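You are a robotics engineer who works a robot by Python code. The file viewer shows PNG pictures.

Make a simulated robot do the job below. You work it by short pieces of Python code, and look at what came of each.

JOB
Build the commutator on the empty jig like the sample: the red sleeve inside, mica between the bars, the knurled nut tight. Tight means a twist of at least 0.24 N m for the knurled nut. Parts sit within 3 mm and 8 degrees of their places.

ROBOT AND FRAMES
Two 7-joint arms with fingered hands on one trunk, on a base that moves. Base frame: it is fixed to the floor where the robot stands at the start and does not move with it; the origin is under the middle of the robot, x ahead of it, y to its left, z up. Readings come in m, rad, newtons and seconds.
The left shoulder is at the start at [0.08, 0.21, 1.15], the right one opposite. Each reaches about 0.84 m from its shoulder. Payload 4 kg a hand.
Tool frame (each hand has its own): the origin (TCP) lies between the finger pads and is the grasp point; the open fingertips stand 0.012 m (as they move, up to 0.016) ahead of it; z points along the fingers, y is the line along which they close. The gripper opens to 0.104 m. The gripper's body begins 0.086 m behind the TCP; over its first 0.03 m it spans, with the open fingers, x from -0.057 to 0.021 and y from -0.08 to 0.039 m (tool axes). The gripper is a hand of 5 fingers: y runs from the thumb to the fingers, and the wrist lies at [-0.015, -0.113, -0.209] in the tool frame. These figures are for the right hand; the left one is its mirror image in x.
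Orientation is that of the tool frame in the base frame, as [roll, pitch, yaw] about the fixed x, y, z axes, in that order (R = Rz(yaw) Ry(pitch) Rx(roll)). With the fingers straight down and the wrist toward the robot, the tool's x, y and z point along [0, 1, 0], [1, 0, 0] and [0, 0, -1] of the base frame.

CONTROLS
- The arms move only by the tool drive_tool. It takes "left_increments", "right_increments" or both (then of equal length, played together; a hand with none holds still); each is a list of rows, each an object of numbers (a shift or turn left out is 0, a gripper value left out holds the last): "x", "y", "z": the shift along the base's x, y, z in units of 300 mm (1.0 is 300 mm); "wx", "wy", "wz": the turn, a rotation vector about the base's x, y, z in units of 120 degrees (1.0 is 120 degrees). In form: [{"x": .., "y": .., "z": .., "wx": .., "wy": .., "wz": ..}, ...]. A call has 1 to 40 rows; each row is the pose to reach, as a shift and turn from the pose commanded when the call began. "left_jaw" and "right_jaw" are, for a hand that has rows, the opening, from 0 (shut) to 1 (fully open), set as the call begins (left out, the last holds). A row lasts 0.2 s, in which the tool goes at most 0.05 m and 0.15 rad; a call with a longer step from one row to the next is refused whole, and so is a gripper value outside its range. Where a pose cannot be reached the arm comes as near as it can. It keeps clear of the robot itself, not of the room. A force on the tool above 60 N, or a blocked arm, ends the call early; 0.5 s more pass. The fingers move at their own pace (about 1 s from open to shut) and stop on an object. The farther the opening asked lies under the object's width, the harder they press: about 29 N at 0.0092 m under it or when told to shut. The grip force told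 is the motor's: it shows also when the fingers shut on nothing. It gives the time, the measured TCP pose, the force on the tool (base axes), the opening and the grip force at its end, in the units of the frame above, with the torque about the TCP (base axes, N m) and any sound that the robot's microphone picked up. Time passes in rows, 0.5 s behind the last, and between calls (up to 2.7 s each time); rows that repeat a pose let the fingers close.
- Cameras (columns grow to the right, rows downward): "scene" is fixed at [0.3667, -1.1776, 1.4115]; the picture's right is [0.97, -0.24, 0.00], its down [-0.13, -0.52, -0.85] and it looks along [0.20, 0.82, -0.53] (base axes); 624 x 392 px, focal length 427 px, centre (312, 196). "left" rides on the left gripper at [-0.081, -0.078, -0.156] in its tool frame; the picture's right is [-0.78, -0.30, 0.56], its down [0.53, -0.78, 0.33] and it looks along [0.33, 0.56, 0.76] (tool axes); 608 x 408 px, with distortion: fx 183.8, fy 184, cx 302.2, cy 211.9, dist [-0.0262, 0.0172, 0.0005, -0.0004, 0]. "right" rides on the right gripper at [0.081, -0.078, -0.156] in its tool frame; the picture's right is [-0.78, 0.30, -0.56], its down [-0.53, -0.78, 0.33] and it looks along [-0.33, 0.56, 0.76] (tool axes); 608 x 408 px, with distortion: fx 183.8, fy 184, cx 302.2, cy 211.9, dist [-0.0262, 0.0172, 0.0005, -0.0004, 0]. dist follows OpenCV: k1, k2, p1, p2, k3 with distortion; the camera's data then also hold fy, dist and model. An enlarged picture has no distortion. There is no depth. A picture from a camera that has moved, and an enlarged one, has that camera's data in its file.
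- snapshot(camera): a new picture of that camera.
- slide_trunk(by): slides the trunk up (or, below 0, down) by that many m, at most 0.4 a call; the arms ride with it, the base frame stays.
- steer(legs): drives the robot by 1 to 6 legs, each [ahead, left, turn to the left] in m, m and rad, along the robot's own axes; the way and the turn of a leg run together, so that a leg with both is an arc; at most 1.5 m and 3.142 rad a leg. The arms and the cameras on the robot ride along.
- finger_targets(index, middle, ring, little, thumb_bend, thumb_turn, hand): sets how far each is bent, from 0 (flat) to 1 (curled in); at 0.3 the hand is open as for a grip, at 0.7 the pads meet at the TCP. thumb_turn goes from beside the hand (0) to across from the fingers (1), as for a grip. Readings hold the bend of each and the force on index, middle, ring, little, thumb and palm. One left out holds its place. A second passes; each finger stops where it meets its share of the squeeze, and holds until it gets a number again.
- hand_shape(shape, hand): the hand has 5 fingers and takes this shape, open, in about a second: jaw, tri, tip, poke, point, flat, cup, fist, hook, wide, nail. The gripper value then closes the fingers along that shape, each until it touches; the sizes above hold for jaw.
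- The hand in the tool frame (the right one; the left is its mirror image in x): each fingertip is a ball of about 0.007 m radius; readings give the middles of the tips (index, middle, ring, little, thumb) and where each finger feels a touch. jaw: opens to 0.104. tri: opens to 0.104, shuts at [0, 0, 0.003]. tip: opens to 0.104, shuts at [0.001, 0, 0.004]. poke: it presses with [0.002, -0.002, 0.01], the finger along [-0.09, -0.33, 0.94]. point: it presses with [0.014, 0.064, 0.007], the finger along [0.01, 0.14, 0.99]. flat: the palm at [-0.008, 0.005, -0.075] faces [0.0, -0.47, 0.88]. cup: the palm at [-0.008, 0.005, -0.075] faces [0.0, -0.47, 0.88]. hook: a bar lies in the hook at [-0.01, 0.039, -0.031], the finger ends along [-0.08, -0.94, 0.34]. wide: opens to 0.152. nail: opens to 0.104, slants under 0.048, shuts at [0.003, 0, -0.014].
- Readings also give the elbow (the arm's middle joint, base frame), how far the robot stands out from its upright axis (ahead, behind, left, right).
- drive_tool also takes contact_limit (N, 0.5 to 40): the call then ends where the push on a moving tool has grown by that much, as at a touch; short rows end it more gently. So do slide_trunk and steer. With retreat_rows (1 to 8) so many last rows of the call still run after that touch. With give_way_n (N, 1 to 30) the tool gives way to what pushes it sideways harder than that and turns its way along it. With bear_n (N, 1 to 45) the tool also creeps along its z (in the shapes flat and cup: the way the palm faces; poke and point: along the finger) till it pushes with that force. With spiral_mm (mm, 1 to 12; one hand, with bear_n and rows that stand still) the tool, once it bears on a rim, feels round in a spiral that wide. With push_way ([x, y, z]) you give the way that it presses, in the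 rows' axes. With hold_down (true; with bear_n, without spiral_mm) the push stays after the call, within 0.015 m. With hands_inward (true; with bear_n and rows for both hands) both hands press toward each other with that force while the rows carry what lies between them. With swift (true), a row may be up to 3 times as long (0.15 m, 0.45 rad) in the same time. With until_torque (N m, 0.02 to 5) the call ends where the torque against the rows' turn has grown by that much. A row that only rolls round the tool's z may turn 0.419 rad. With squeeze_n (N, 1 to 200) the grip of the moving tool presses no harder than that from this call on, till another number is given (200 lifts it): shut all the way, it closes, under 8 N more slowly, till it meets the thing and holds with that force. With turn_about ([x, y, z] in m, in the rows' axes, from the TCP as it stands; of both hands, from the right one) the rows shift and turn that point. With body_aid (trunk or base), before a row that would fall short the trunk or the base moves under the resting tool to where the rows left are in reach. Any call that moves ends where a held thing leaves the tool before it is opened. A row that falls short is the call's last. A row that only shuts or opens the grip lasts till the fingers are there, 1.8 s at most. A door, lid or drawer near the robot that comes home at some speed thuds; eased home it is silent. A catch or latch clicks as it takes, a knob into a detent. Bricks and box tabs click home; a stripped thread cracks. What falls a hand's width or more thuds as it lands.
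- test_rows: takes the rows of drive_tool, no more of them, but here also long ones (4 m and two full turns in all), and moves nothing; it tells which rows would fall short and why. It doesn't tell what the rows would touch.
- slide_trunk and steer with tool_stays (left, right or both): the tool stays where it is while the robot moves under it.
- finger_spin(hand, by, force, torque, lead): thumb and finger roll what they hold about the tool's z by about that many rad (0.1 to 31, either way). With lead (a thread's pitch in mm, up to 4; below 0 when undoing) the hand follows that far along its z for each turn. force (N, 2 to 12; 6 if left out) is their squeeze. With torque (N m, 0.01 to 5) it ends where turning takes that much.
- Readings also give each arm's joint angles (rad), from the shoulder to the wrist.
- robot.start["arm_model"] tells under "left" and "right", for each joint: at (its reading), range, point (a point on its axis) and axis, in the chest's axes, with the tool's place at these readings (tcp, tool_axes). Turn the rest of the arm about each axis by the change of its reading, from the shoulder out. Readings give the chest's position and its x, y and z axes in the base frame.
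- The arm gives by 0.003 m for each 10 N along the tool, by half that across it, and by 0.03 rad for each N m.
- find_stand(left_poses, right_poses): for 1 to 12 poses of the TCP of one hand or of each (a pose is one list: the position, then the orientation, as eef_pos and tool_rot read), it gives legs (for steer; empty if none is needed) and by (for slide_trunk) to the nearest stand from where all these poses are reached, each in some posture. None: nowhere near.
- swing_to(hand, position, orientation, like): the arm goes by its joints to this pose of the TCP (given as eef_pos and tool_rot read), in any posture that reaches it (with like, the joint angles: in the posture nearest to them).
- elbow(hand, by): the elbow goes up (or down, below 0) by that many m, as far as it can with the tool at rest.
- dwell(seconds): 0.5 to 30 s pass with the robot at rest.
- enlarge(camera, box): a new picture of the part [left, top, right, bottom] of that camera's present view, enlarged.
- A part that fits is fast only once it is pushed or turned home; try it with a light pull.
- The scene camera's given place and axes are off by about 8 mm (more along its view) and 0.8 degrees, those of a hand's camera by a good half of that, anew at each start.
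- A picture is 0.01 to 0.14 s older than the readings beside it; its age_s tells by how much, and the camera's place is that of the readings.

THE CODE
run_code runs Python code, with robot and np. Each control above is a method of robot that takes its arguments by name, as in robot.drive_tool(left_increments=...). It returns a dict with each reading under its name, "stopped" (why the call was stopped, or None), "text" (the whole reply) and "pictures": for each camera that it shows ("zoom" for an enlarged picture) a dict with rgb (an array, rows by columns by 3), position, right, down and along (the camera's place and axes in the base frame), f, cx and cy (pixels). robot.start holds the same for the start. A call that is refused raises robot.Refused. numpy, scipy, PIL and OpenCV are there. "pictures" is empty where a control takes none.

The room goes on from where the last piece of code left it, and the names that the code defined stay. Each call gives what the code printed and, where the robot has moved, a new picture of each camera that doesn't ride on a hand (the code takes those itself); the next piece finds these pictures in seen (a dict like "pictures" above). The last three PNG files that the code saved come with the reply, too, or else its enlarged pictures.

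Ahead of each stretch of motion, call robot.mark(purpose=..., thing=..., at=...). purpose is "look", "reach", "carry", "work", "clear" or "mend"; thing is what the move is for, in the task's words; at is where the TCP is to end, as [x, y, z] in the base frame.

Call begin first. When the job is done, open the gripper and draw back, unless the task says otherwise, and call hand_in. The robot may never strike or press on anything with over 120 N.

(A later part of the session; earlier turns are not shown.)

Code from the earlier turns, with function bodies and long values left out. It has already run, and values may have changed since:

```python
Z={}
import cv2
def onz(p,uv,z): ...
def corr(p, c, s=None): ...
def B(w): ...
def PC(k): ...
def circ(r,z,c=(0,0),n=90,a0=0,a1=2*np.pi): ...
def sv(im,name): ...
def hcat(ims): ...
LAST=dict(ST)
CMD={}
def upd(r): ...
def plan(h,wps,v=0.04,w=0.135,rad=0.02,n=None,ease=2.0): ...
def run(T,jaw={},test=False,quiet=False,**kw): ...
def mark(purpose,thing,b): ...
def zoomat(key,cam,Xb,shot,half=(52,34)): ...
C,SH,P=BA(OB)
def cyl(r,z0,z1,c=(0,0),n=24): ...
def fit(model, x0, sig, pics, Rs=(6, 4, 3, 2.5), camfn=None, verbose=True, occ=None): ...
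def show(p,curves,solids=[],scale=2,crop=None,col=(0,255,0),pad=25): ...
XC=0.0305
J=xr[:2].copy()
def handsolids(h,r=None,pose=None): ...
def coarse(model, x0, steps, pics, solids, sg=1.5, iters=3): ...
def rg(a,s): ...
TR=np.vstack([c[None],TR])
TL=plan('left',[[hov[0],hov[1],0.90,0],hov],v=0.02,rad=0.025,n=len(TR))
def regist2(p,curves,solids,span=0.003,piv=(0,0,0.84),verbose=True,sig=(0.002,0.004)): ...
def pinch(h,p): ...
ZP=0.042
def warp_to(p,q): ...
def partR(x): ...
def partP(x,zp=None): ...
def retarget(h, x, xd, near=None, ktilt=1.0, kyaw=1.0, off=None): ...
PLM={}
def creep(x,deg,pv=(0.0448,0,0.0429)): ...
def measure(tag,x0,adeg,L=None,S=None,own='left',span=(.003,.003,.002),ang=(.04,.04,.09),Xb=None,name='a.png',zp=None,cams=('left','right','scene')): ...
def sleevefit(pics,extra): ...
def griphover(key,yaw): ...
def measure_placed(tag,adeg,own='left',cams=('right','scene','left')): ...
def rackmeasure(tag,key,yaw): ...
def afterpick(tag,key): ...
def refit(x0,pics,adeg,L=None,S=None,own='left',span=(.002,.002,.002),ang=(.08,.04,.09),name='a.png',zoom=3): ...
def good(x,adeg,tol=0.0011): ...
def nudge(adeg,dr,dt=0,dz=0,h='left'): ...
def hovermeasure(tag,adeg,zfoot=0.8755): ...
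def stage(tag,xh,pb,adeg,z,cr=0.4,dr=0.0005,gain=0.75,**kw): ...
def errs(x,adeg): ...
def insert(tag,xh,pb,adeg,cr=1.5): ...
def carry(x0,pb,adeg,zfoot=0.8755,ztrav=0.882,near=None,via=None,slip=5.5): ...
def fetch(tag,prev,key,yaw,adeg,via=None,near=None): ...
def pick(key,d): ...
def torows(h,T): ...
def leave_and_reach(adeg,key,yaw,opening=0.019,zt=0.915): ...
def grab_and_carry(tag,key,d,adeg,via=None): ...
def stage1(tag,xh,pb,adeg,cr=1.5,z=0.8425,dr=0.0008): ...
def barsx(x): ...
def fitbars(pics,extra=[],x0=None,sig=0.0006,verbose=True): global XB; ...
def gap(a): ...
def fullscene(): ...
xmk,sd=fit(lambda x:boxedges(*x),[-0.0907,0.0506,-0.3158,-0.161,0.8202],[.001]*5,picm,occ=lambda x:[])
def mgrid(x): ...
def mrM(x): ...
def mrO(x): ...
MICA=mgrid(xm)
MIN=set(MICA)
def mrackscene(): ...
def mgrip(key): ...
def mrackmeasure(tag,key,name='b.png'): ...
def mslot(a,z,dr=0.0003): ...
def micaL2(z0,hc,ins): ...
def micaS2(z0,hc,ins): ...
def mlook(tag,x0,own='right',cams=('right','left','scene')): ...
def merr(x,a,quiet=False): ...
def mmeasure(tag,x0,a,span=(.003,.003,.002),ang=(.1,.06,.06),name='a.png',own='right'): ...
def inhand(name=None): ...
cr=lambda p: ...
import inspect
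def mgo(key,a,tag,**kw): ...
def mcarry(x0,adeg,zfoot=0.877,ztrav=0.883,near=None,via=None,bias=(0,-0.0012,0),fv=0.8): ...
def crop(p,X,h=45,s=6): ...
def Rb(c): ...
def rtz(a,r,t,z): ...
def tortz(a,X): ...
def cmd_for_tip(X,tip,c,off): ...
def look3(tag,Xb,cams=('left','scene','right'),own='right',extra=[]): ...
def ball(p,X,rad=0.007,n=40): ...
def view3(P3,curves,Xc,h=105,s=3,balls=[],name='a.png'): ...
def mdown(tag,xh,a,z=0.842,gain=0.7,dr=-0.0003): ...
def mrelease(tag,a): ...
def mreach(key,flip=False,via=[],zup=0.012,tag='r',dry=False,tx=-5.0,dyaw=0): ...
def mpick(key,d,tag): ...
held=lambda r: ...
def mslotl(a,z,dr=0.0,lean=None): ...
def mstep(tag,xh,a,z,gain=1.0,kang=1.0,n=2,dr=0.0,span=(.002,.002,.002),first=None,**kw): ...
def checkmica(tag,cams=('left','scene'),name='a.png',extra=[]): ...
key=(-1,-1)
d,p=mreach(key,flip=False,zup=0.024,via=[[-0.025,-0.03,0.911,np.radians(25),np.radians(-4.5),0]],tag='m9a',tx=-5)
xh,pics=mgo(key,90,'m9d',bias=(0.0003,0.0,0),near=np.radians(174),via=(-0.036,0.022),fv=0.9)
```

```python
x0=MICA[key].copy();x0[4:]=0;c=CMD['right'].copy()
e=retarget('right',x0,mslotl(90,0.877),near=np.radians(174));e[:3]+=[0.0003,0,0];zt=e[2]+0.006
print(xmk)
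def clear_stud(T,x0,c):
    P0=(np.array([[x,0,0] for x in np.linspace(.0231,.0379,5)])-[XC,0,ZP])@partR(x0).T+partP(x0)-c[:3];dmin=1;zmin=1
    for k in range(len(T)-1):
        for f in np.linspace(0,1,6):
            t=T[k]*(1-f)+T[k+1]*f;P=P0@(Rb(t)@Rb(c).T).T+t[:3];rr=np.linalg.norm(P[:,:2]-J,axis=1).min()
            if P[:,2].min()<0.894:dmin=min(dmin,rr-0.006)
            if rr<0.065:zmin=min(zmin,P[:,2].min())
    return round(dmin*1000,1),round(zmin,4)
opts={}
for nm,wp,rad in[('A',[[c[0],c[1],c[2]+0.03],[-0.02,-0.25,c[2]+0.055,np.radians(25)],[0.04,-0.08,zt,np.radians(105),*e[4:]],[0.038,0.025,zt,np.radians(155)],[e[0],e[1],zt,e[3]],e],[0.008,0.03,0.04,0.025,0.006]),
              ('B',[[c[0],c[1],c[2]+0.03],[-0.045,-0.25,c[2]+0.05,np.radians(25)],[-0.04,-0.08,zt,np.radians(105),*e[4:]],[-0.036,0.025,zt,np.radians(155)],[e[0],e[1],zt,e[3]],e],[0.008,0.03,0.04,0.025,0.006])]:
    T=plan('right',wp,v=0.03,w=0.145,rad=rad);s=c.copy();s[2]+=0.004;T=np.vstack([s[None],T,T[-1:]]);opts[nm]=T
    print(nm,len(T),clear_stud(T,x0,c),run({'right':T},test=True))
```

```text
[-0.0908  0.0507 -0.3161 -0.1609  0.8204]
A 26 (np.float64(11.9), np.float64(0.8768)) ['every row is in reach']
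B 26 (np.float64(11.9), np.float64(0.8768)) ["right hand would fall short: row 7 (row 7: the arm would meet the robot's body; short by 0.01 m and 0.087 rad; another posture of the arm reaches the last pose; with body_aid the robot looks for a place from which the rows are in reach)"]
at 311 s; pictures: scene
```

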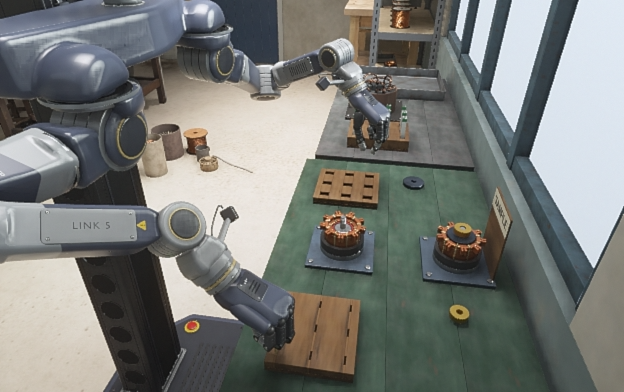

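```python
T=opts['A'];print(((T[:4,:3]-c[:3])*1000).round(1))
ok=all(np.linalg.norm(t[:2]-c[:2])<0.001 or T[k-1][2]-c[2]>0.0145 for k,t in enumerate(T[:4]))
if ok:
    mark('carry','mica',e-[0,0,0.035,0,0,0]);r=run({'right':T});MIN.discard(key)
    xh,pics=mmeasure('m9d',mslotl(90,0.877),90,span=(.004,.004,.003),ang=(.12,.09,.06))
    print('  pinch in mica',(((pinch('right',pics[0])-partP(xh))@partR(xh)+[XC,0,ZP])*1000).round(1))
```

```text
[[ 0.   0.   4. ]
 [ 0.   0.  14.8]
 [ 8.9  7.7 34. ]
 [23.5 20.2 40.6]]
t=316.9 right: at [-0.0032  0.0338  0.9223] yaw 173.9 | meas-cmd mm [-2.   0.9  1.5] rot deg [-0.11  0.11 -0.24] | F [-0.5  0.4  0. ] T [0.02 0.01 0.02] open 0.0002 grip 4.8 ff [4.4, 0.0, 0.0, 0.1, 4.3, 0.0] stopped None
    {'right_touch': [[0.0007, 0.0001, 0.0048], None, None, None, [0.0011, -0.0012, 0.0032]], "right joints allow a turn about the tool's z of": [1.92, -0.873]}
  reg Rm9d [ 0.8  0.1 -0.4] 0.63;  reg Lm9d [-0.8  1.9 -0.1] 0.67;  reg Sm9d [ 0.   0.5 -0.3] 0.77;
  part [-0.0019  0.0322  0.8788] yaw 90.1 tilt rad/tan -0.8 2.5 sd [0.13 0.2  0.21] [0.3 0.2 0.5] score [np.float64(0.84), np.float64(0.65), np.float64(0.91)]
  gap 90: foot dr -1.52 dt 1.19 z 0.8788 | top dr 0.32 dt 1.81 | dyaw 0.1
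  pinch in mica [33.4  0.3 38.9]
at 317 s; pictures: scene, a.png
```

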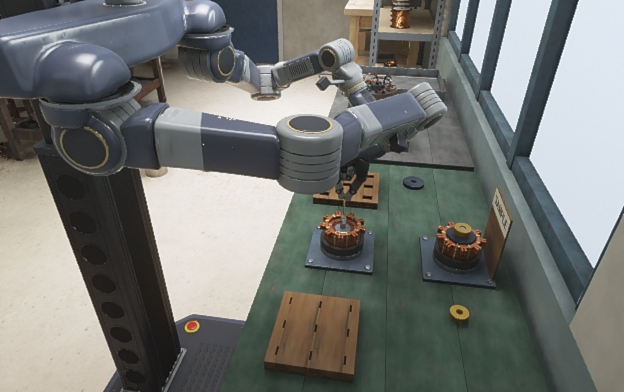

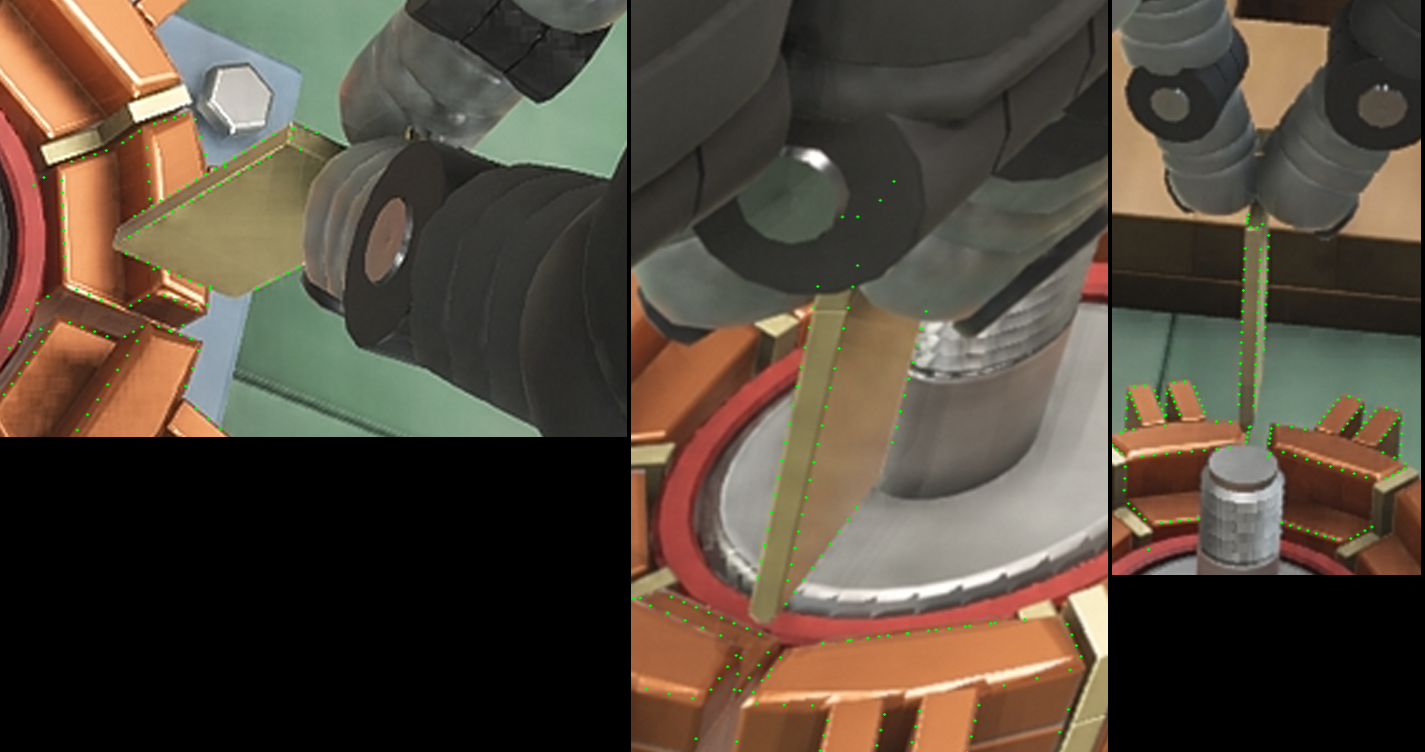

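```python
xh,pics=mstep('m9f',xh,90,0.8635,gain=0.75,kang=0.8,first=0.004,n=2,dr=0.0,contact_limit=2.5)
f,t,dy=merr(xh,90,True)
if not LAST['stopped'] and xh[2]<0.8655 and abs(f[1])<0.001 and abs(t[1])<0.0015 and -0.0012<f[0]<0.0015:
    xh,pics=mdown('m9g',xh,90,z=0.8425,dr=-0.0003)
```

```text
t=318.7 right: at [-0.0004  0.0354  0.9067] yaw 173.8 | meas-cmd mm [-0.6  1.3  1.2] rot deg [ 0.1   0.22 -0.16] | F [-1.3 -0.1  0.2] T [-0.    0.01  0.  ] open 0.0002 grip 5.0 ff [5.0, 0.0, 0.0, 0.0, 5.0, 0.0] stopped None
    {'right_touch': [[0.0012, 0.0002, 0.0035], None, None, None, [0.0008, -0.0016, 0.0046]], "right joints allow a turn about the tool's z of": [1.92, -0.873]}
  reg Rm9f [ 2.   0.2 -0.7] 0.63;  reg Lm9f [-0.9  1.8 -0.2] 0.64;  reg Sm9f [ 0.1  0.3 -0.2] 0.77;
  part [0.0004 0.0316 0.8634] yaw 88.4 tilt rad/tan 1.1 1.6 sd [0.15 0.26 0.29] [0.4 0.3 0.6] score [np.float64(0.68), np.float64(0.65), np.float64(0.79)]
  gap 90: foot dr -1.43 dt 0.31 z 0.8634 | top dr -0.27 dt -0.52 | dyaw -1.6
  pinch in mica [34.5  1.1 38.3]
at 319 s; pictures: scene, a.png
```

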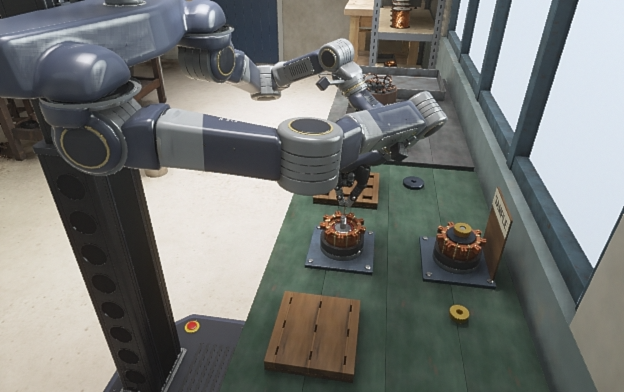

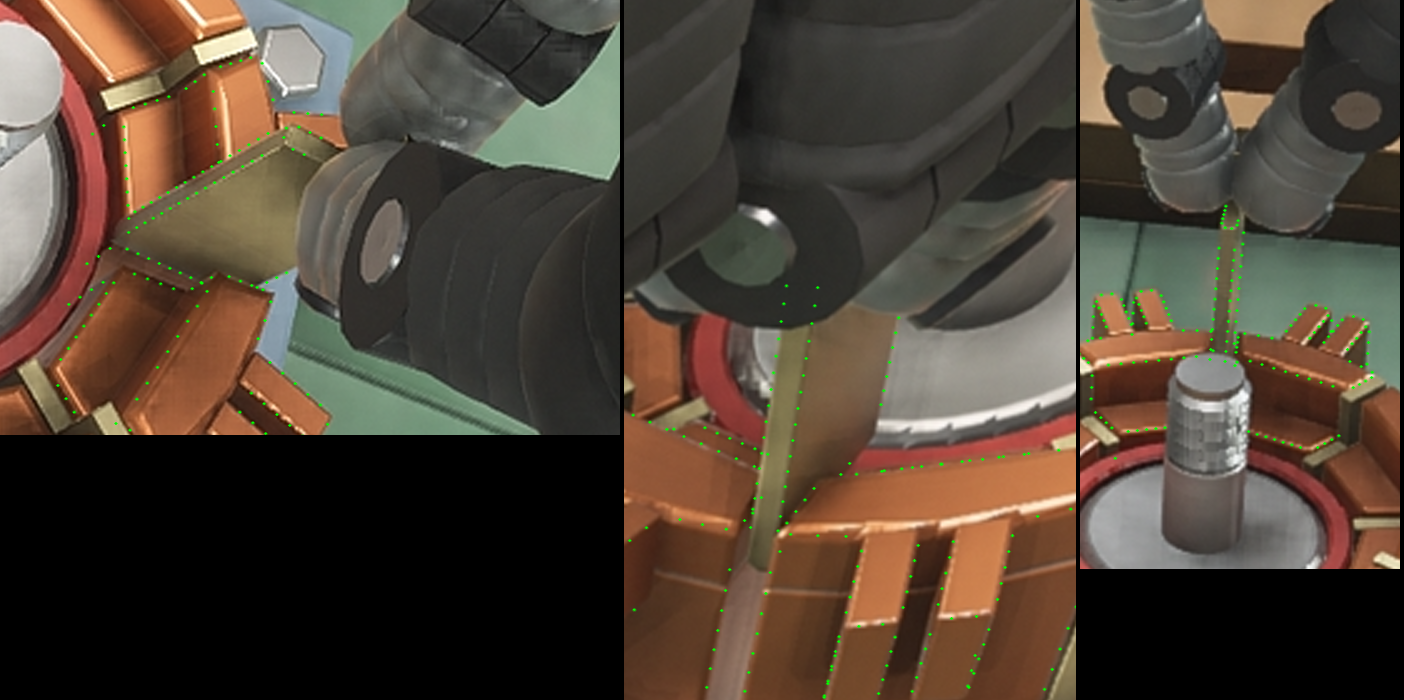

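```python
xh,pics=mstep('m9g',xh,90,0.8428,gain=0.6,kang=0.4,first=0.0005,n=4,dr=-0.0002,contact_limit=2.5)
```

```text
t=320.2 right: at [-0.0025  0.0341  0.8874] yaw 174.3 | meas-cmd mm [-2.4 -1.   2.5] rot deg [ 0.03 -0.06 -0.02] | F [0.6 0.7 0.1] T [ 0.02 -0.01  0.  ] open 0.0002 grip 4.9 ff [5.0, 0.0, 0.0, 0.0, 5.2, 0.1] stopped None
    {'right_touch': [[0.0002, 0.0002, 0.0046], None, None, None, [0.001, -0.0023, 0.0044]], "right joints allow a turn about the tool's z of": [1.92, -0.873]}
  reg Rm9g [2.3 0.1 0. ] 0.61;  reg Lm9g [-0.8  1.6 -0.3] 0.59;  reg Sm9g [ 0.   0.7 -0.5] 0.77;
  part [-0.0007  0.033   0.8404] yaw 87.1 tilt rad/tan 0.2 2.0 sd [0.24 0.35 0.6 ] [0.9 0.7 1.1] score [np.float64(0.54), np.float64(0.51), np.float64(0.66)]
  gap 90: foot dr -0.33 dt 0.78 z 0.8404 | top dr 1.13 dt 0.57 | dyaw -2.9
  pinch in mica [33.6  1.1 40.1]
at 320 s; pictures: scene, a.png
```

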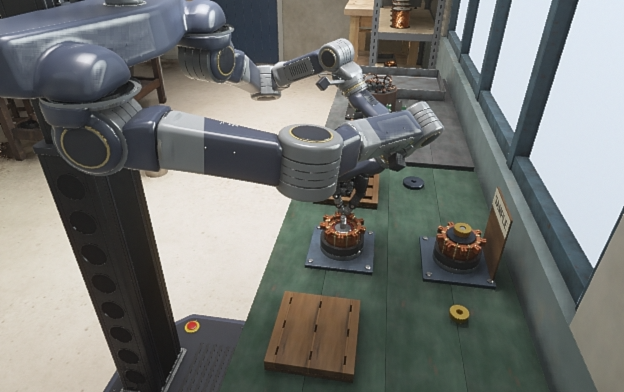

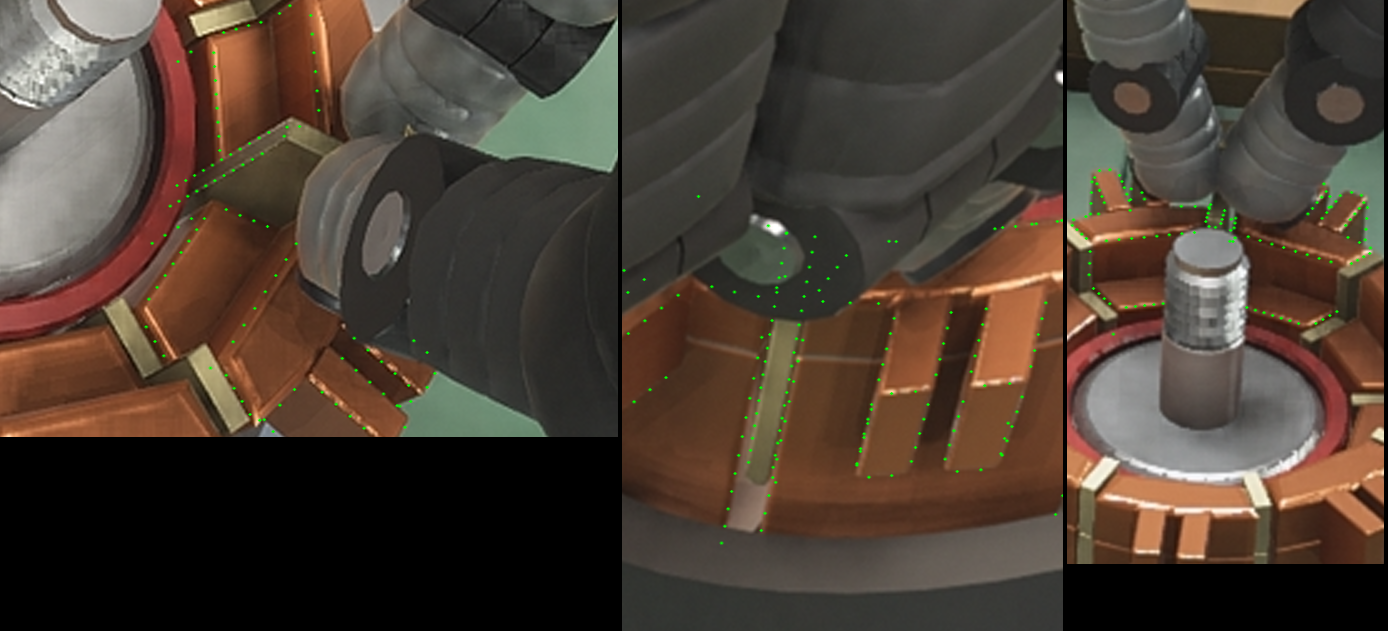

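```python
xh,pics=mrelease('m9h',90)
```

```text
reg Rm9h [2.3 0.  0.1] 0.6;  reg Lm9h [-0.8  1.6 -0.2] 0.62;  reg Sm9h [ 0.1  0.5 -0.3] 0.75;
  part [0.0003 0.0316 0.8274] yaw 92.2 tilt rad/tan -0.4 0.7 sd [0.14 0.17 0.29] [0.9 0.4 1.1] score [np.float64(0.73), np.float64(0.68), np.float64(0.58)]
  gap 90: foot dr -0.76 dt -0.79 z 0.8274 | top dr -0.26 dt -0.45 | dyaw 2.2
0.0124 [0.0, 0.0, 0.1, 0.1, 0.0, 0.0]
at 322 s; pictures: scene, b.png
```

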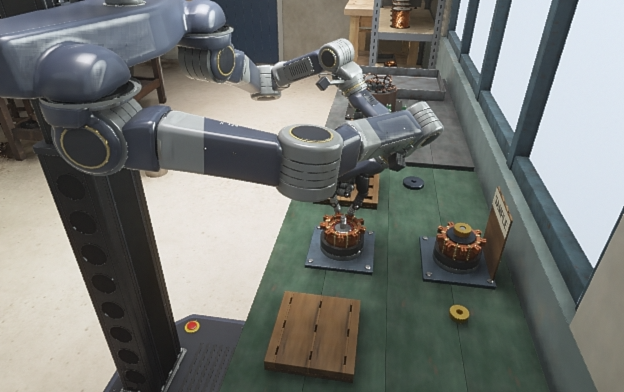

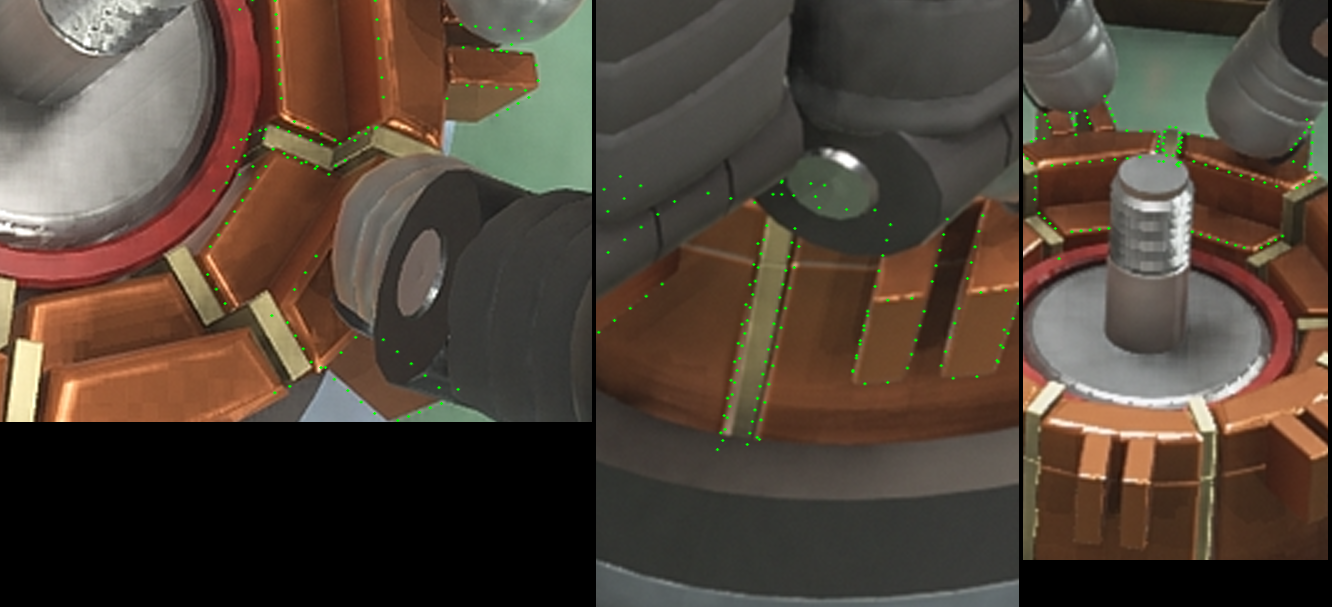

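```python
PLM[90]=mslot(90,0.8265,-0.0003)
zoomat('Scap','scene',[0.166,0.314,0.805],'Sz1',(34,22))
zoomat('Lcap','left',[0.166,0.314,0.805],'Lz1',(50,34))
zoomat('Snut','scene',[0.2286,-0.154,0.808],'Sz2',(34,22))
zoomat('Ssam','scene',[0.24,0.0,0.87],'Sz3',(40,26))
zoomat('Lsam','left',[0.24,0.0,0.87],'Lz2',(50,34))
g=lambda k:np.clip((np.ascontiguousarray(PC(k)['rgb'])/255.)**0.7*255,0,255).astype(np.uint8)
sv(hcat([g('Scap'),g('Lcap'),g('Snut')]),'a.png');sv(hcat([cv2.resize(g(k),None,fx=1.5,fy=1.5,interpolation=cv2.INTER_CUBIC) for k in('Ssam','Lsam')]),'b.png')
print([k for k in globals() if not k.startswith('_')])
```

```text
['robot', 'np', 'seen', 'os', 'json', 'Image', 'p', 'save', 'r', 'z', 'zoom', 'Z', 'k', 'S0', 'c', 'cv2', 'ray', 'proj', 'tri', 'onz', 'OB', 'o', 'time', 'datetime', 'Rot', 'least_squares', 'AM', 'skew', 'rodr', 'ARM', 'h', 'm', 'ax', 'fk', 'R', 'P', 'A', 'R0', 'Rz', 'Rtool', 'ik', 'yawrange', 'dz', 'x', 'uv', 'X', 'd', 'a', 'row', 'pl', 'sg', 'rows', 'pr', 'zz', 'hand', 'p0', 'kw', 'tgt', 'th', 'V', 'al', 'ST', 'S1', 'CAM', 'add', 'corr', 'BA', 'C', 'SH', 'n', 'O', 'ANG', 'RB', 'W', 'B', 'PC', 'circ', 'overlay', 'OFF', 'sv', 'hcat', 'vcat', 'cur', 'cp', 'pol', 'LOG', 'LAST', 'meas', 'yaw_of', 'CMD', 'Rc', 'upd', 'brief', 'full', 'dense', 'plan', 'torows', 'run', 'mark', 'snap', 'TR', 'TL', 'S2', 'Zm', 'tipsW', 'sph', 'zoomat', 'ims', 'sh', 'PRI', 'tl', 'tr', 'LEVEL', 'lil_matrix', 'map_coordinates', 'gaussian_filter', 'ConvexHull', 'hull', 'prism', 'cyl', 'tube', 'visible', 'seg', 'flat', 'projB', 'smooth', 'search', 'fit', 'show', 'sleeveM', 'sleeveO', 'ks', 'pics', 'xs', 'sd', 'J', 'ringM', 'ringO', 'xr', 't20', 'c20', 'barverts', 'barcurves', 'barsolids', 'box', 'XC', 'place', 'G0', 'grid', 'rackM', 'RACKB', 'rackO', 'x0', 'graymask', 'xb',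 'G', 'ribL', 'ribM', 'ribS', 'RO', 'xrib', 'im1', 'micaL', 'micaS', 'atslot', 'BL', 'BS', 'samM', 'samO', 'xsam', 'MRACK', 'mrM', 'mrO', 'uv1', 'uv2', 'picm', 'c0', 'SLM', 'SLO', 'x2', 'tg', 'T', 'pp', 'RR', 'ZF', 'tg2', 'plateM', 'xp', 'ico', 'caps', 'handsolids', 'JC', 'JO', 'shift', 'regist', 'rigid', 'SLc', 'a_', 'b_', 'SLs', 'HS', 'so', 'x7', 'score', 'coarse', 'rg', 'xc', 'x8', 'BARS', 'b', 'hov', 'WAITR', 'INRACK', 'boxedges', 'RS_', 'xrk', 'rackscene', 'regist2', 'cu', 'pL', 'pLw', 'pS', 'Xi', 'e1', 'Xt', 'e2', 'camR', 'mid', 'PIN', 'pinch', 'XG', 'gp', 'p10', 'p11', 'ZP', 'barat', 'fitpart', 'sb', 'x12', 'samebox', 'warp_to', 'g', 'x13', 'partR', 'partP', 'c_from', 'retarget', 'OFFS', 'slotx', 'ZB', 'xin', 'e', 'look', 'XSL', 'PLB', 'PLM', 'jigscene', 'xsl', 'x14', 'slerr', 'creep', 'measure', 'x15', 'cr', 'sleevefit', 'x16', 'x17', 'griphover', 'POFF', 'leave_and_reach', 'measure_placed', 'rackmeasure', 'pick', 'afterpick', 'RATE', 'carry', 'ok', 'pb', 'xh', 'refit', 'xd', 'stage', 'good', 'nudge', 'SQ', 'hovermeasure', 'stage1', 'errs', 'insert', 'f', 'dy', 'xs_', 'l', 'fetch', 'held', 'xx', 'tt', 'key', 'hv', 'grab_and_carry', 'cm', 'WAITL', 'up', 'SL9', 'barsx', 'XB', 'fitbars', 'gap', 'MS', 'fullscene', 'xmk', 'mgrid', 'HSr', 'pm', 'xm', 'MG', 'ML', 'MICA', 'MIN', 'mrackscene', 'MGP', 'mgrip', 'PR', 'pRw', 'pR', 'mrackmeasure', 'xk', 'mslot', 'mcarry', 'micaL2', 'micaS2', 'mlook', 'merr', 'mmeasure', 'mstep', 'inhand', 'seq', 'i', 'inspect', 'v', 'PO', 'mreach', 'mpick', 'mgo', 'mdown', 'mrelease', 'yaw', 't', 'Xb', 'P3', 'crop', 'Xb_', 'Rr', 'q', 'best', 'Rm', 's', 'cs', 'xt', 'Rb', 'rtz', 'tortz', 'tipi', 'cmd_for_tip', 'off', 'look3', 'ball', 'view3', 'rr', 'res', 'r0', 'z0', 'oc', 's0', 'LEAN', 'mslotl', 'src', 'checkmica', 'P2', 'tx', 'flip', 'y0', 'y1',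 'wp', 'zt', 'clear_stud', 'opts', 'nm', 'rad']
at 322 s; pictures: a.png, b.png
```

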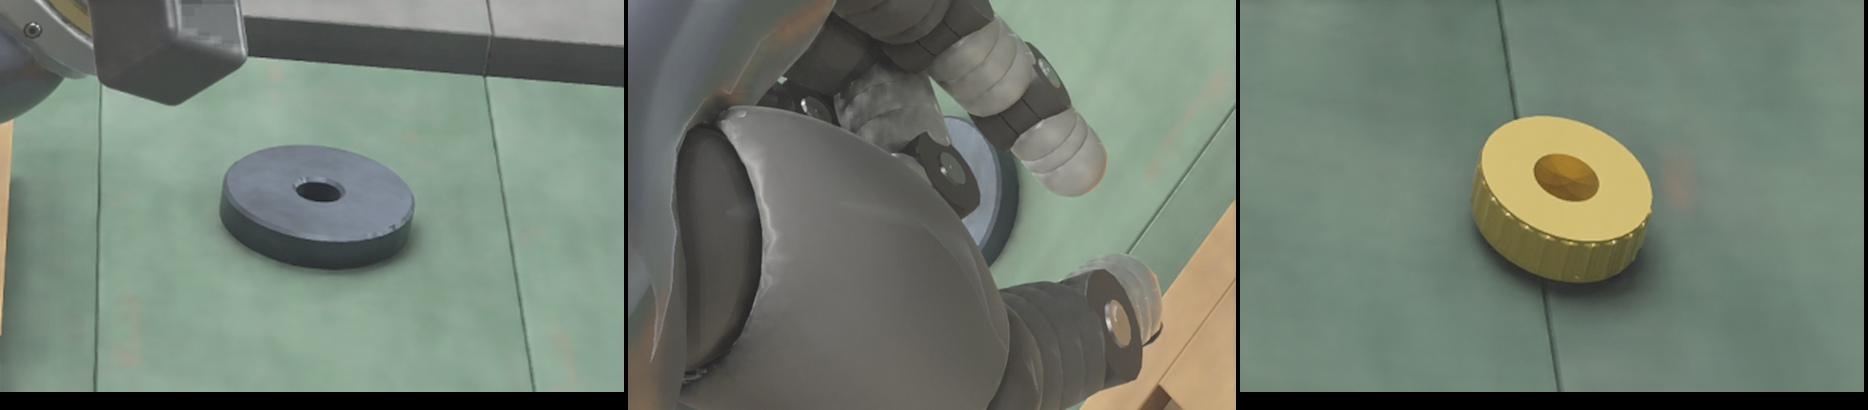

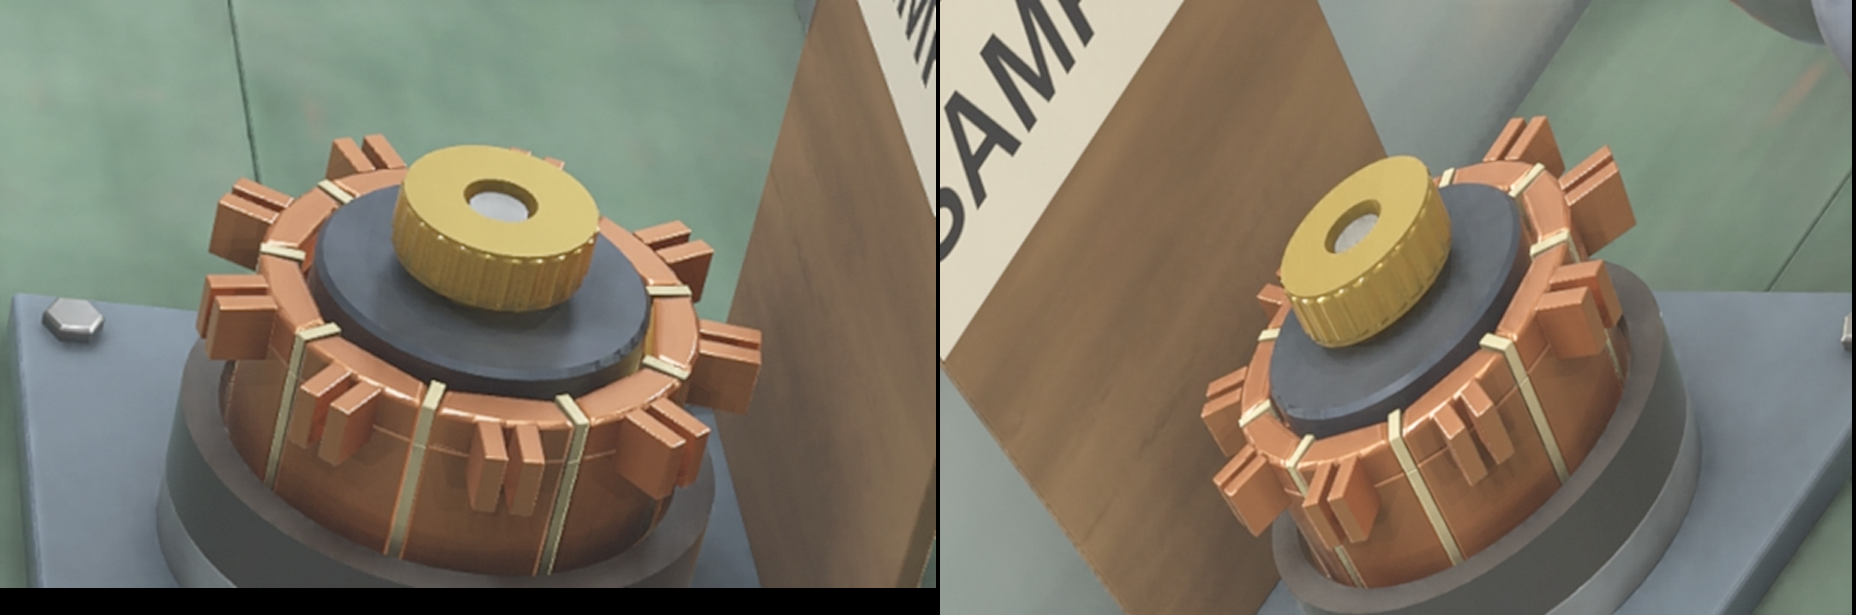

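```python
def capM(x,zb=0.7998):   # u,v,R,H,chamfer,hole top radius
    return [circ(x[2]-x[4],zb+x[3],x[:2],70),circ(x[2],zb+x[3]-x[4],x[:2],70),circ(x[2],zb+0.0008,x[:2],70),circ(x[5],zb+x[3],x[:2],30)]
def capO(x,zb=0.7998): return [cyl(x[2]-0.0003,zb,zb+x[3]-x[4],x[:2],36),cyl(x[2]-x[4]-0.0003,zb,zb+x[3]-0.0002,x[:2],36)]
pc=[PC('Scap')]
x0=coarse(lambda x:capM(x),[0.166,0.314,0.0285,0.0105,0.001,0.0075],[rg(.004,.001),rg(.004,.001),rg(.001,.0005),rg(.002,.001),[0],[0]],pc,[])
xcap,sd=fit(capM,x0,[.002,.002,.001,.001,.0005,.001],pc,Rs=(4,3,2.5),occ=capO);print(xcap,sd)
def nutM(x,zb=0.7998):  # u,v,R,H,knurl height,hole radius
    return [circ(x[2]-0.0006,zb+x[3],x[:2],50),circ(x[2],zb+x[3]-x[4],x[:2],50),circ(x[5],zb+x[3],x[:2],30)]
def nutO(x,zb=0.7998): return [cyl(x[2]-0.0004,zb+x[3]-x[4],zb+x[3]-0.0005,x[:2],36)]
pn=[PC('Snut')]
xnut,sd=fit(nutM,[0.2286,-0.154,0.0166,0.015,0.012,0.0062],[.002,.002,.001,.001,.001,.001],pn,Rs=(6,4,3,2.5),occ=nutO);print(xnut,sd)
sv(hcat([show(pc[0],capM(xcap),capO(xcap),3.5,'auto'),show(pn[0],nutM(xnut),nutO(xnut),3.5,'auto')]),'a.png')
print([ (k,v['cam'] if isinstance(v,dict) and 'cam' in v else '') for k,v in list(Z.items())[:30]])
```

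```text
fit [(205, 0.26)]
[0.1659 0.3121 0.0289 0.0118 0.0012 0.0077] [0.0001 0.0003 0.0001 0.0002 0.0001 0.0002]
  fit [(107, 0.05)]
[ 0.2285 -0.1542  0.0171  0.0149  0.0113  0.0063] [0.0003 0.0009 0.0001 0.0009 0.0002 0.0001]
[('jig', ''), ('sample', ''), ('bars', ''), ('mica', ''), ('Ljig', ''), ('Lsam', ''), ('Lbars', ''), ('Rjig', ''), ('Rbars', ''), ('Rmica', ''), ('sleeve', ''), ('cap', ''), ('L1jig', ''), ('L1sam', ''), ('L1bars', ''), ('L1mica', ''), ('R1mica', ''), ('R1sam', ''), ('L2jig', ''), ('L2bars', ''), ('L2sam', ''), ('R2sl', ''), ('R2sam', ''), ('R2jig', ''), ('L2tip', ''), ('R2tip', ''), ('S2l', ''), ('S2r', ''), ('R2rib', ''), ('L2rib', '')]
at 322 s; pictures: a.png
```

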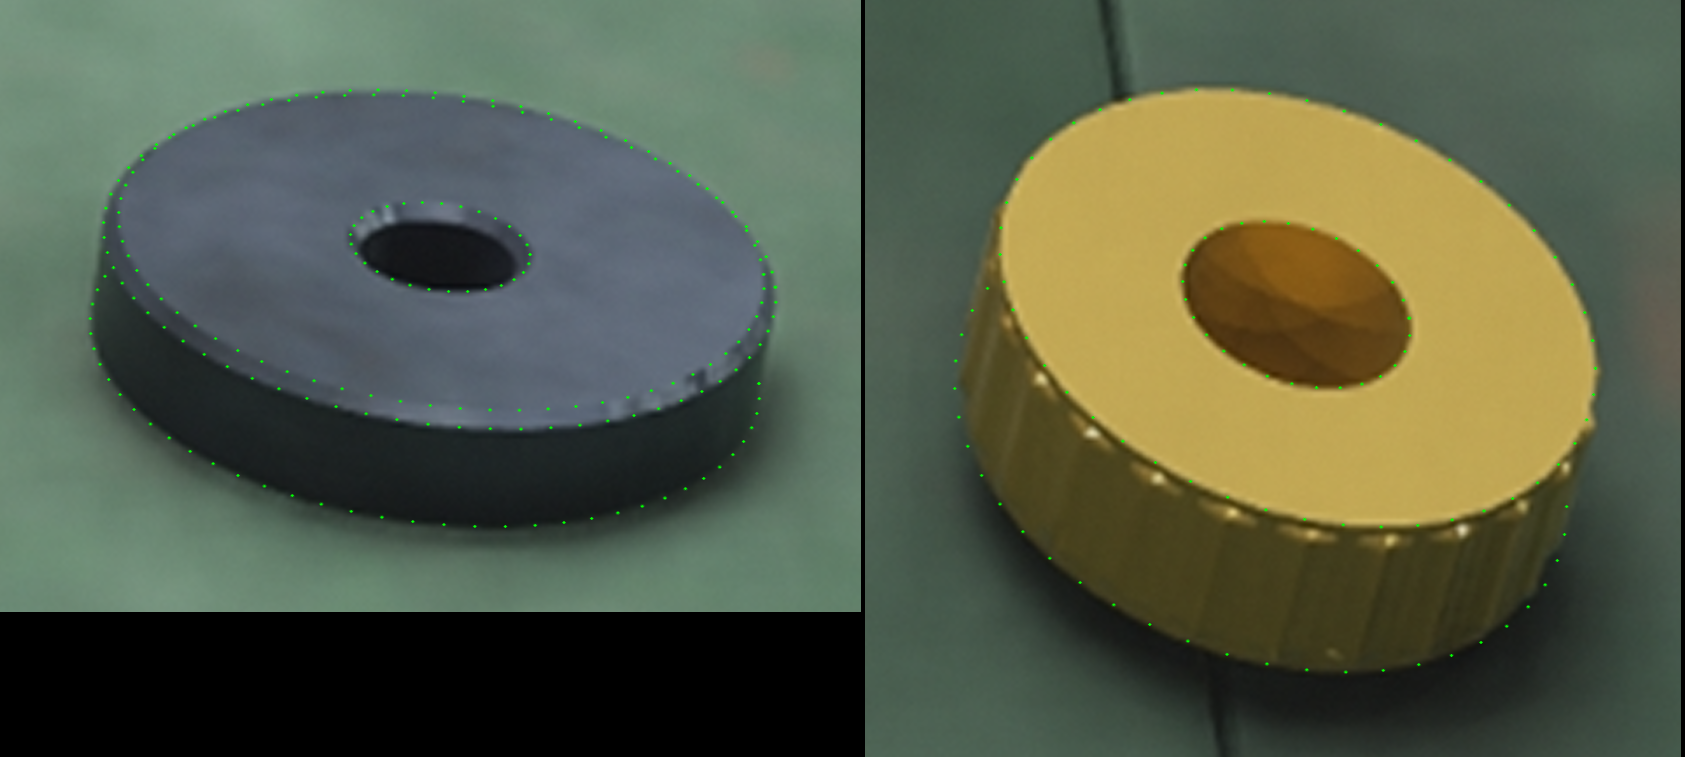

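```python
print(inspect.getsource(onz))
ps=corr(robot.start['pictures']['scene'],C['scene'])
for uv in[(478,175),(500,250),(520,320),(538,388)]:print(uv,B(onz(ps,*uv,0.80)).round(3))
for uv in[(490,284),(484,247)]:print('sign foot',B(onz(ps,*uv,0.80)).round(3))
cl=CMD['left'].copy();cr_=CMD['right'].copy()
hl=np.r_[xcap[:2]-[-0.001,0.001],0.836,np.radians(-25),0,0]
hr=np.r_[xnut[:2]-[-0.0008,0.0015],0.838,np.radians(65),0,0]
TR=plan('right',[[*cr_[:2],0.914],[0.06,-0.03,0.918,np.radians(142),0,0],[hr[0],hr[1],0.872,*hr[3:]],hr],v=0.04,w=0.145,rad=[0.012,0.03,0.025])
TL=plan('left',[[hl[0],hl[1],0.875],hl],rad=0.03,n=len(TR)-2)
TR=np.vstack([TR,TR[-1:]]);print(len(TR),TR.round(3));print(run({'right':TR,'left':TL},test=True))
```

```text
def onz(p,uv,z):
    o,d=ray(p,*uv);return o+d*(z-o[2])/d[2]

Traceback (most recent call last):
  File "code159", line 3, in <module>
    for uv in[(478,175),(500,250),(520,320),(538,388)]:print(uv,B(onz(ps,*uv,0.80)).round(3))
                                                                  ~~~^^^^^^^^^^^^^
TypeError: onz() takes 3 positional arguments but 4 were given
at 322 s; pictures: none, as the robot has not moved
```

```python
for uv in[(478,175),(500,250),(520,320),(538,388)]:print(uv,B(onz(ps,uv,0.80)).round(3))
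for uv in[(490,284),(484,247)]:print('sign foot',B(onz(ps,uv,0.80)).round(3))
cl=CMD['left'].copy();cr_=CMD['right'].copy()
hl=np.r_[xcap[:2]-[-0.001,0.001],0.836,np.radians(-25),0,0]
hr=np.r_[xnut[:2]-[-0.0008,0.0015],0.838,np.radians(65),0,0]
TR=plan('right',[[*cr_[:2],0.914],[0.06,-0.03,0.918,np.radians(142),0,0],[hr[0],hr[1],0.872,*hr[3:]],hr],v=0.04,w=0.145,rad=[0.012,0.03,0.025])
TL=plan('left',[[hl[0],hl[1],0.875],hl],rad=0.03,n=len(TR)-2)
TR=np.vstack([TR,TR[-1:]]);print(len(TR),TR.round(3));print(run({'right':TR,'left':TL},test=True))
```

```text
(478, 175) [0.351 0.4   0.8  ]
(500, 250) [0.344 0.059 0.8  ]
(520, 320) [ 0.339 -0.141  0.8  ]
(538, 388) [ 0.333 -0.279  0.8  ]
sign foot [ 0.302 -0.055  0.8  ]
sign foot [0.311 0.064 0.8  ]
17 [[ 0.     0.035  0.904  3.041 -0.086  0.05 ]
 [ 0.013  0.02   0.915  2.915 -0.067  0.039]
 [ 0.028  0.005  0.916  2.778 -0.046  0.027]
 [ 0.043 -0.011  0.917  2.642 -0.025  0.015]
 [ 0.058 -0.026  0.916  2.505 -0.009  0.005]
 [ 0.074 -0.04   0.914  2.367 -0.001  0.001]
 [ 0.092 -0.053  0.909  2.228  0.     0.   ]
 [ 0.109 -0.066  0.905  2.09   0.     0.   ]
 [ 0.126 -0.079  0.9    1.952  0.     0.   ]
 [ 0.144 -0.092  0.895  1.813  0.     0.   ]
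 [ 0.161 -0.105  0.89   1.675  0.     0.   ]
 [ 0.179 -0.118  0.886  1.536  0.     0.   ]
 [ 0.196 -0.131  0.881  1.398  0.     0.   ]
 [ 0.214 -0.144  0.876  1.259  0.     0.   ]
 [ 0.229 -0.156  0.857  1.135  0.     0.   ]
 [ 0.229 -0.156  0.838  1.134  0.     0.   ]
 [ 0.229 -0.156  0.838  1.134  0.     0.   ]]
['every row is in reach']
at 322 s; pictures: scene
```

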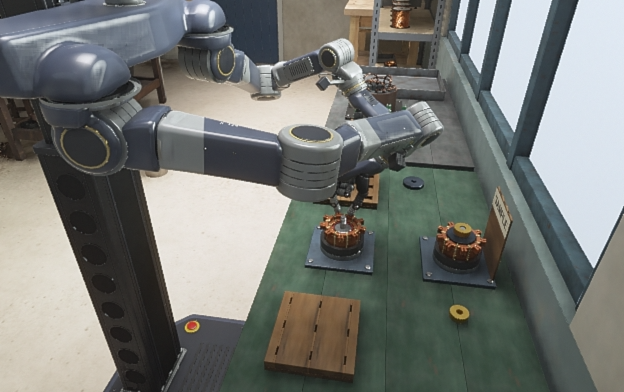

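```python
mark('reach','cap ring',hl-[0,0,0.023,0,0,0])
r=upd(robot.hand_shape(shape='tri',hand='left'))
r=run({'right':TR,'left':TL},jaw={'right':0.050,'left':0.076})
print(r['left_fingertips'],r['right_fingertips'])
def capscene(x=None):
    x=xcap if x is None else x;return capM(x),capO(x)
def nutscene(x=None):
    x=xnut if x is None else x;return nutM(x),nutO(x)
def partlook(tag,h,scn,Xb,half=(100,72),span=0.006):
    k=h[0].upper()+tag;zoomat(k,h,Xb,k,half);cu,so=scn;so=so+handsolids(h)
    p=regist2(PC(k),cu,so,span=span,piv=Xb,sig=(0.003,0.002));c=CMD[h]
    tcp=pinch(h,p)-Rb(c)@np.array([0.0005*(1 if h=='right' else -1),0,0.0038]);print(' ',h,'tcp',tcp.round(4),'tcp-cmd',((tcp-c[:3])*1000).round(1))
    tips=tcp+np.array(LAST[h+'_fingertips'])@Rb(c).T
    return p,tcp,tips,show(p,cu,so,1.5)
Xc=np.r_[xcap[:2],0.808];Xn=np.r_[xnut[:2],0.81]
pl,tl_,tipl,i1=partlook('c1','left',capscene(),Xc);pr,tr_,tipr,i2=partlook('n1','right',nutscene(),Xn)
sv(hcat([i1,i2]),'a.png')
```

```text
t=327.1 right: at [ 0.2277 -0.1537  0.8393] yaw 64.9 | meas-cmd mm [-1.6  2.   1.3] rot deg [0.26 0.17 0.05] | F [-1.2  0.5  0.5] T [-0.    0.01  0.01] open 0.0484 grip 0.1 ff [0.0, 0.0, 0.1, 0.1, 0.0, 0.0] stopped None
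    {"left joints allow a turn about the tool's z of": [1.396, -2.793], "right joints allow a turn about the tool's z of": [0.698, -0.349]}
t=327.1 left: at [0.1631 0.3121 0.8354] yaw -25.1 | meas-cmd mm [-3.8  1.  -0.6] rot deg [ 0.03 -0.06  0.07] | F [-0.  -1.2 -0.7] T [-0.   -0.02  0.01] open 0.0762 grip 0.0 ff [0.0, 0.0, 0.0, 0.0, 0.1, 0.0] stopped None
    {"left joints allow a turn about the tool's z of": [1.396, -2.793], "right joints allow a turn about the tool's z of": [0.698, -0.349]}
[[-0.0093, 0.0448, 0.0042], [0.0081, 0.0455, 0.0046], [0.0248, -0.0063, -0.0558], [0.0355, -0.0079, -0.0625], [-0.0009, -0.0452, 0.0031]] [[-0.0002, 0.0313, 0.0035], [-0.0096, -0.0039, -0.0467], [-0.0252, -0.0066, -0.0562], [-0.0356, -0.0078, -0.062], [0.0002, -0.033, 0.0027]]
  reg mm [-2.31 -0.79  1.14] deg [ 0.01 -0.01  0.  ] score 0.85
  left tcp [0.1628 0.312  0.8364] tcp-cmd [-4.1  0.9  0.4]
  reg mm [-0.72 -0.16 -0.22] deg [ 0.    0.01 -0.  ] score 0.9
  right tcp [ 0.2279 -0.1549  0.8377] tcp-cmd [-1.4  0.8 -0.3]
at 327 s; pictures: scene, a.png
```

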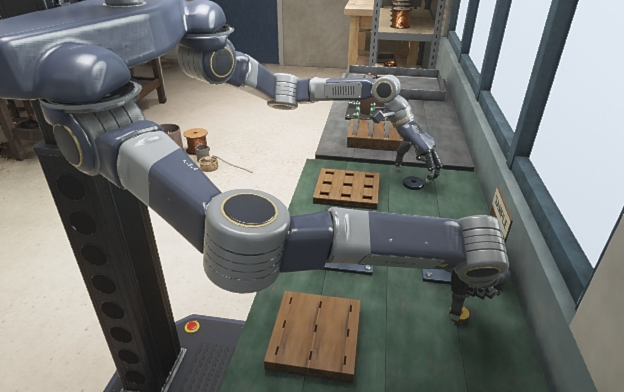

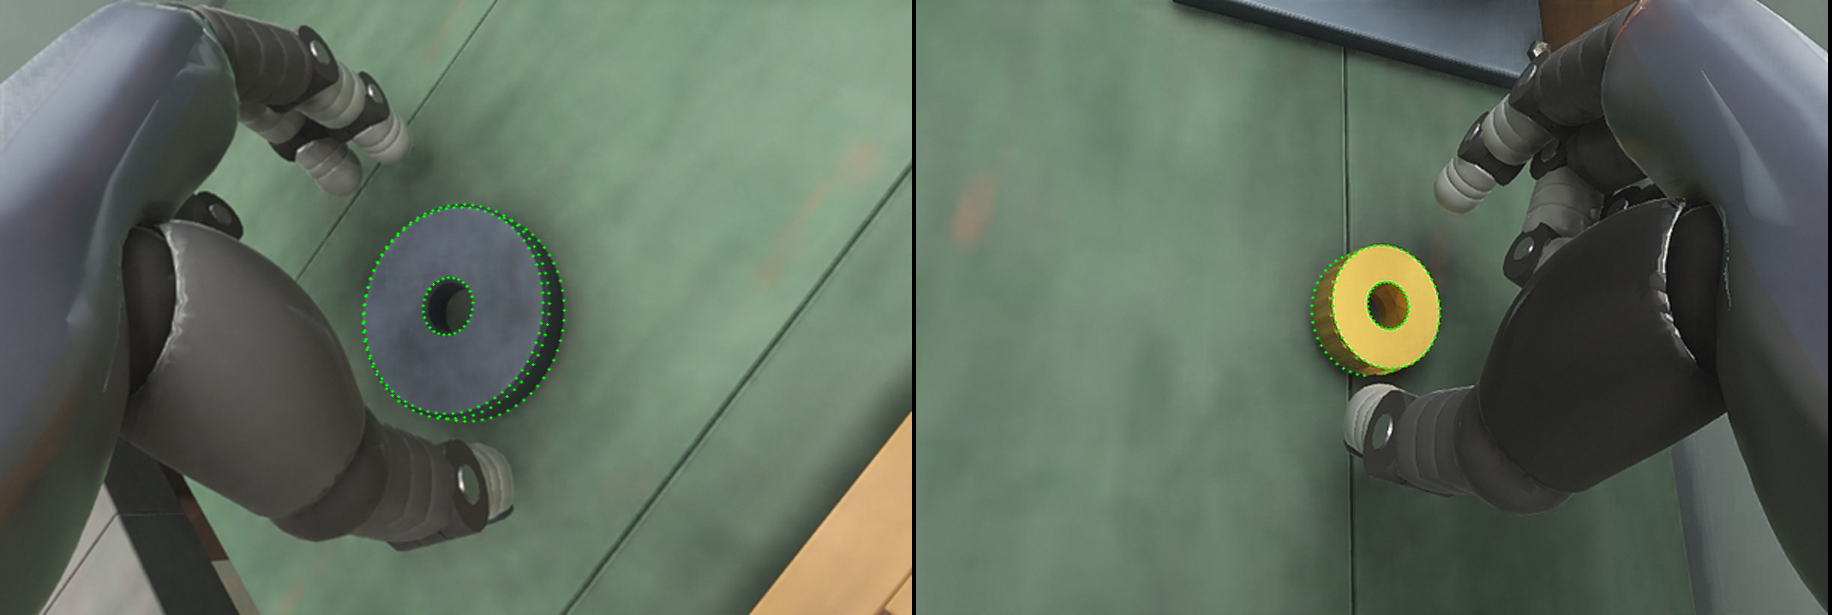

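```python
zoomat('Rn1z','right',Xn,'Rn1',(30,22));zoomat('Lc1z','left',Xc,'Lc1',(44,32))
zoomat('Sn1','scene',Xn,'Sn1',(34,22));zoomat('Sc1','scene',Xc,'Sc1',(40,26))
pz=regist2(PC('Rn1z'),*nutscene(),span=0.003,piv=Xn,sig=(0.003,0.002))
ps1=PC('Sc1')
a1=cv2.resize(g('Rn1z'),None,fx=1.5,fy=1.5,interpolation=cv2.INTER_CUBIC);a2=show(pz,*nutscene(),1.5)
sv(hcat([a1,a2]),'a.png')
sv(hcat([show(ps1,capM(xcap)+[ball(ps1,t) for t in tipl[[0,1,4]]],[],1.5),show(PC('Sn1'),nutM(xnut)+[ball(PC('Sn1'),t) for t in tipr[[0,4]]],[],1.5)]),'b.png')
```

```text
reg mm [-0.48  0.05 -0.83] deg [-0.01  0.01  0.  ] score 0.73
at 327 s; pictures: a.png, b.png
```

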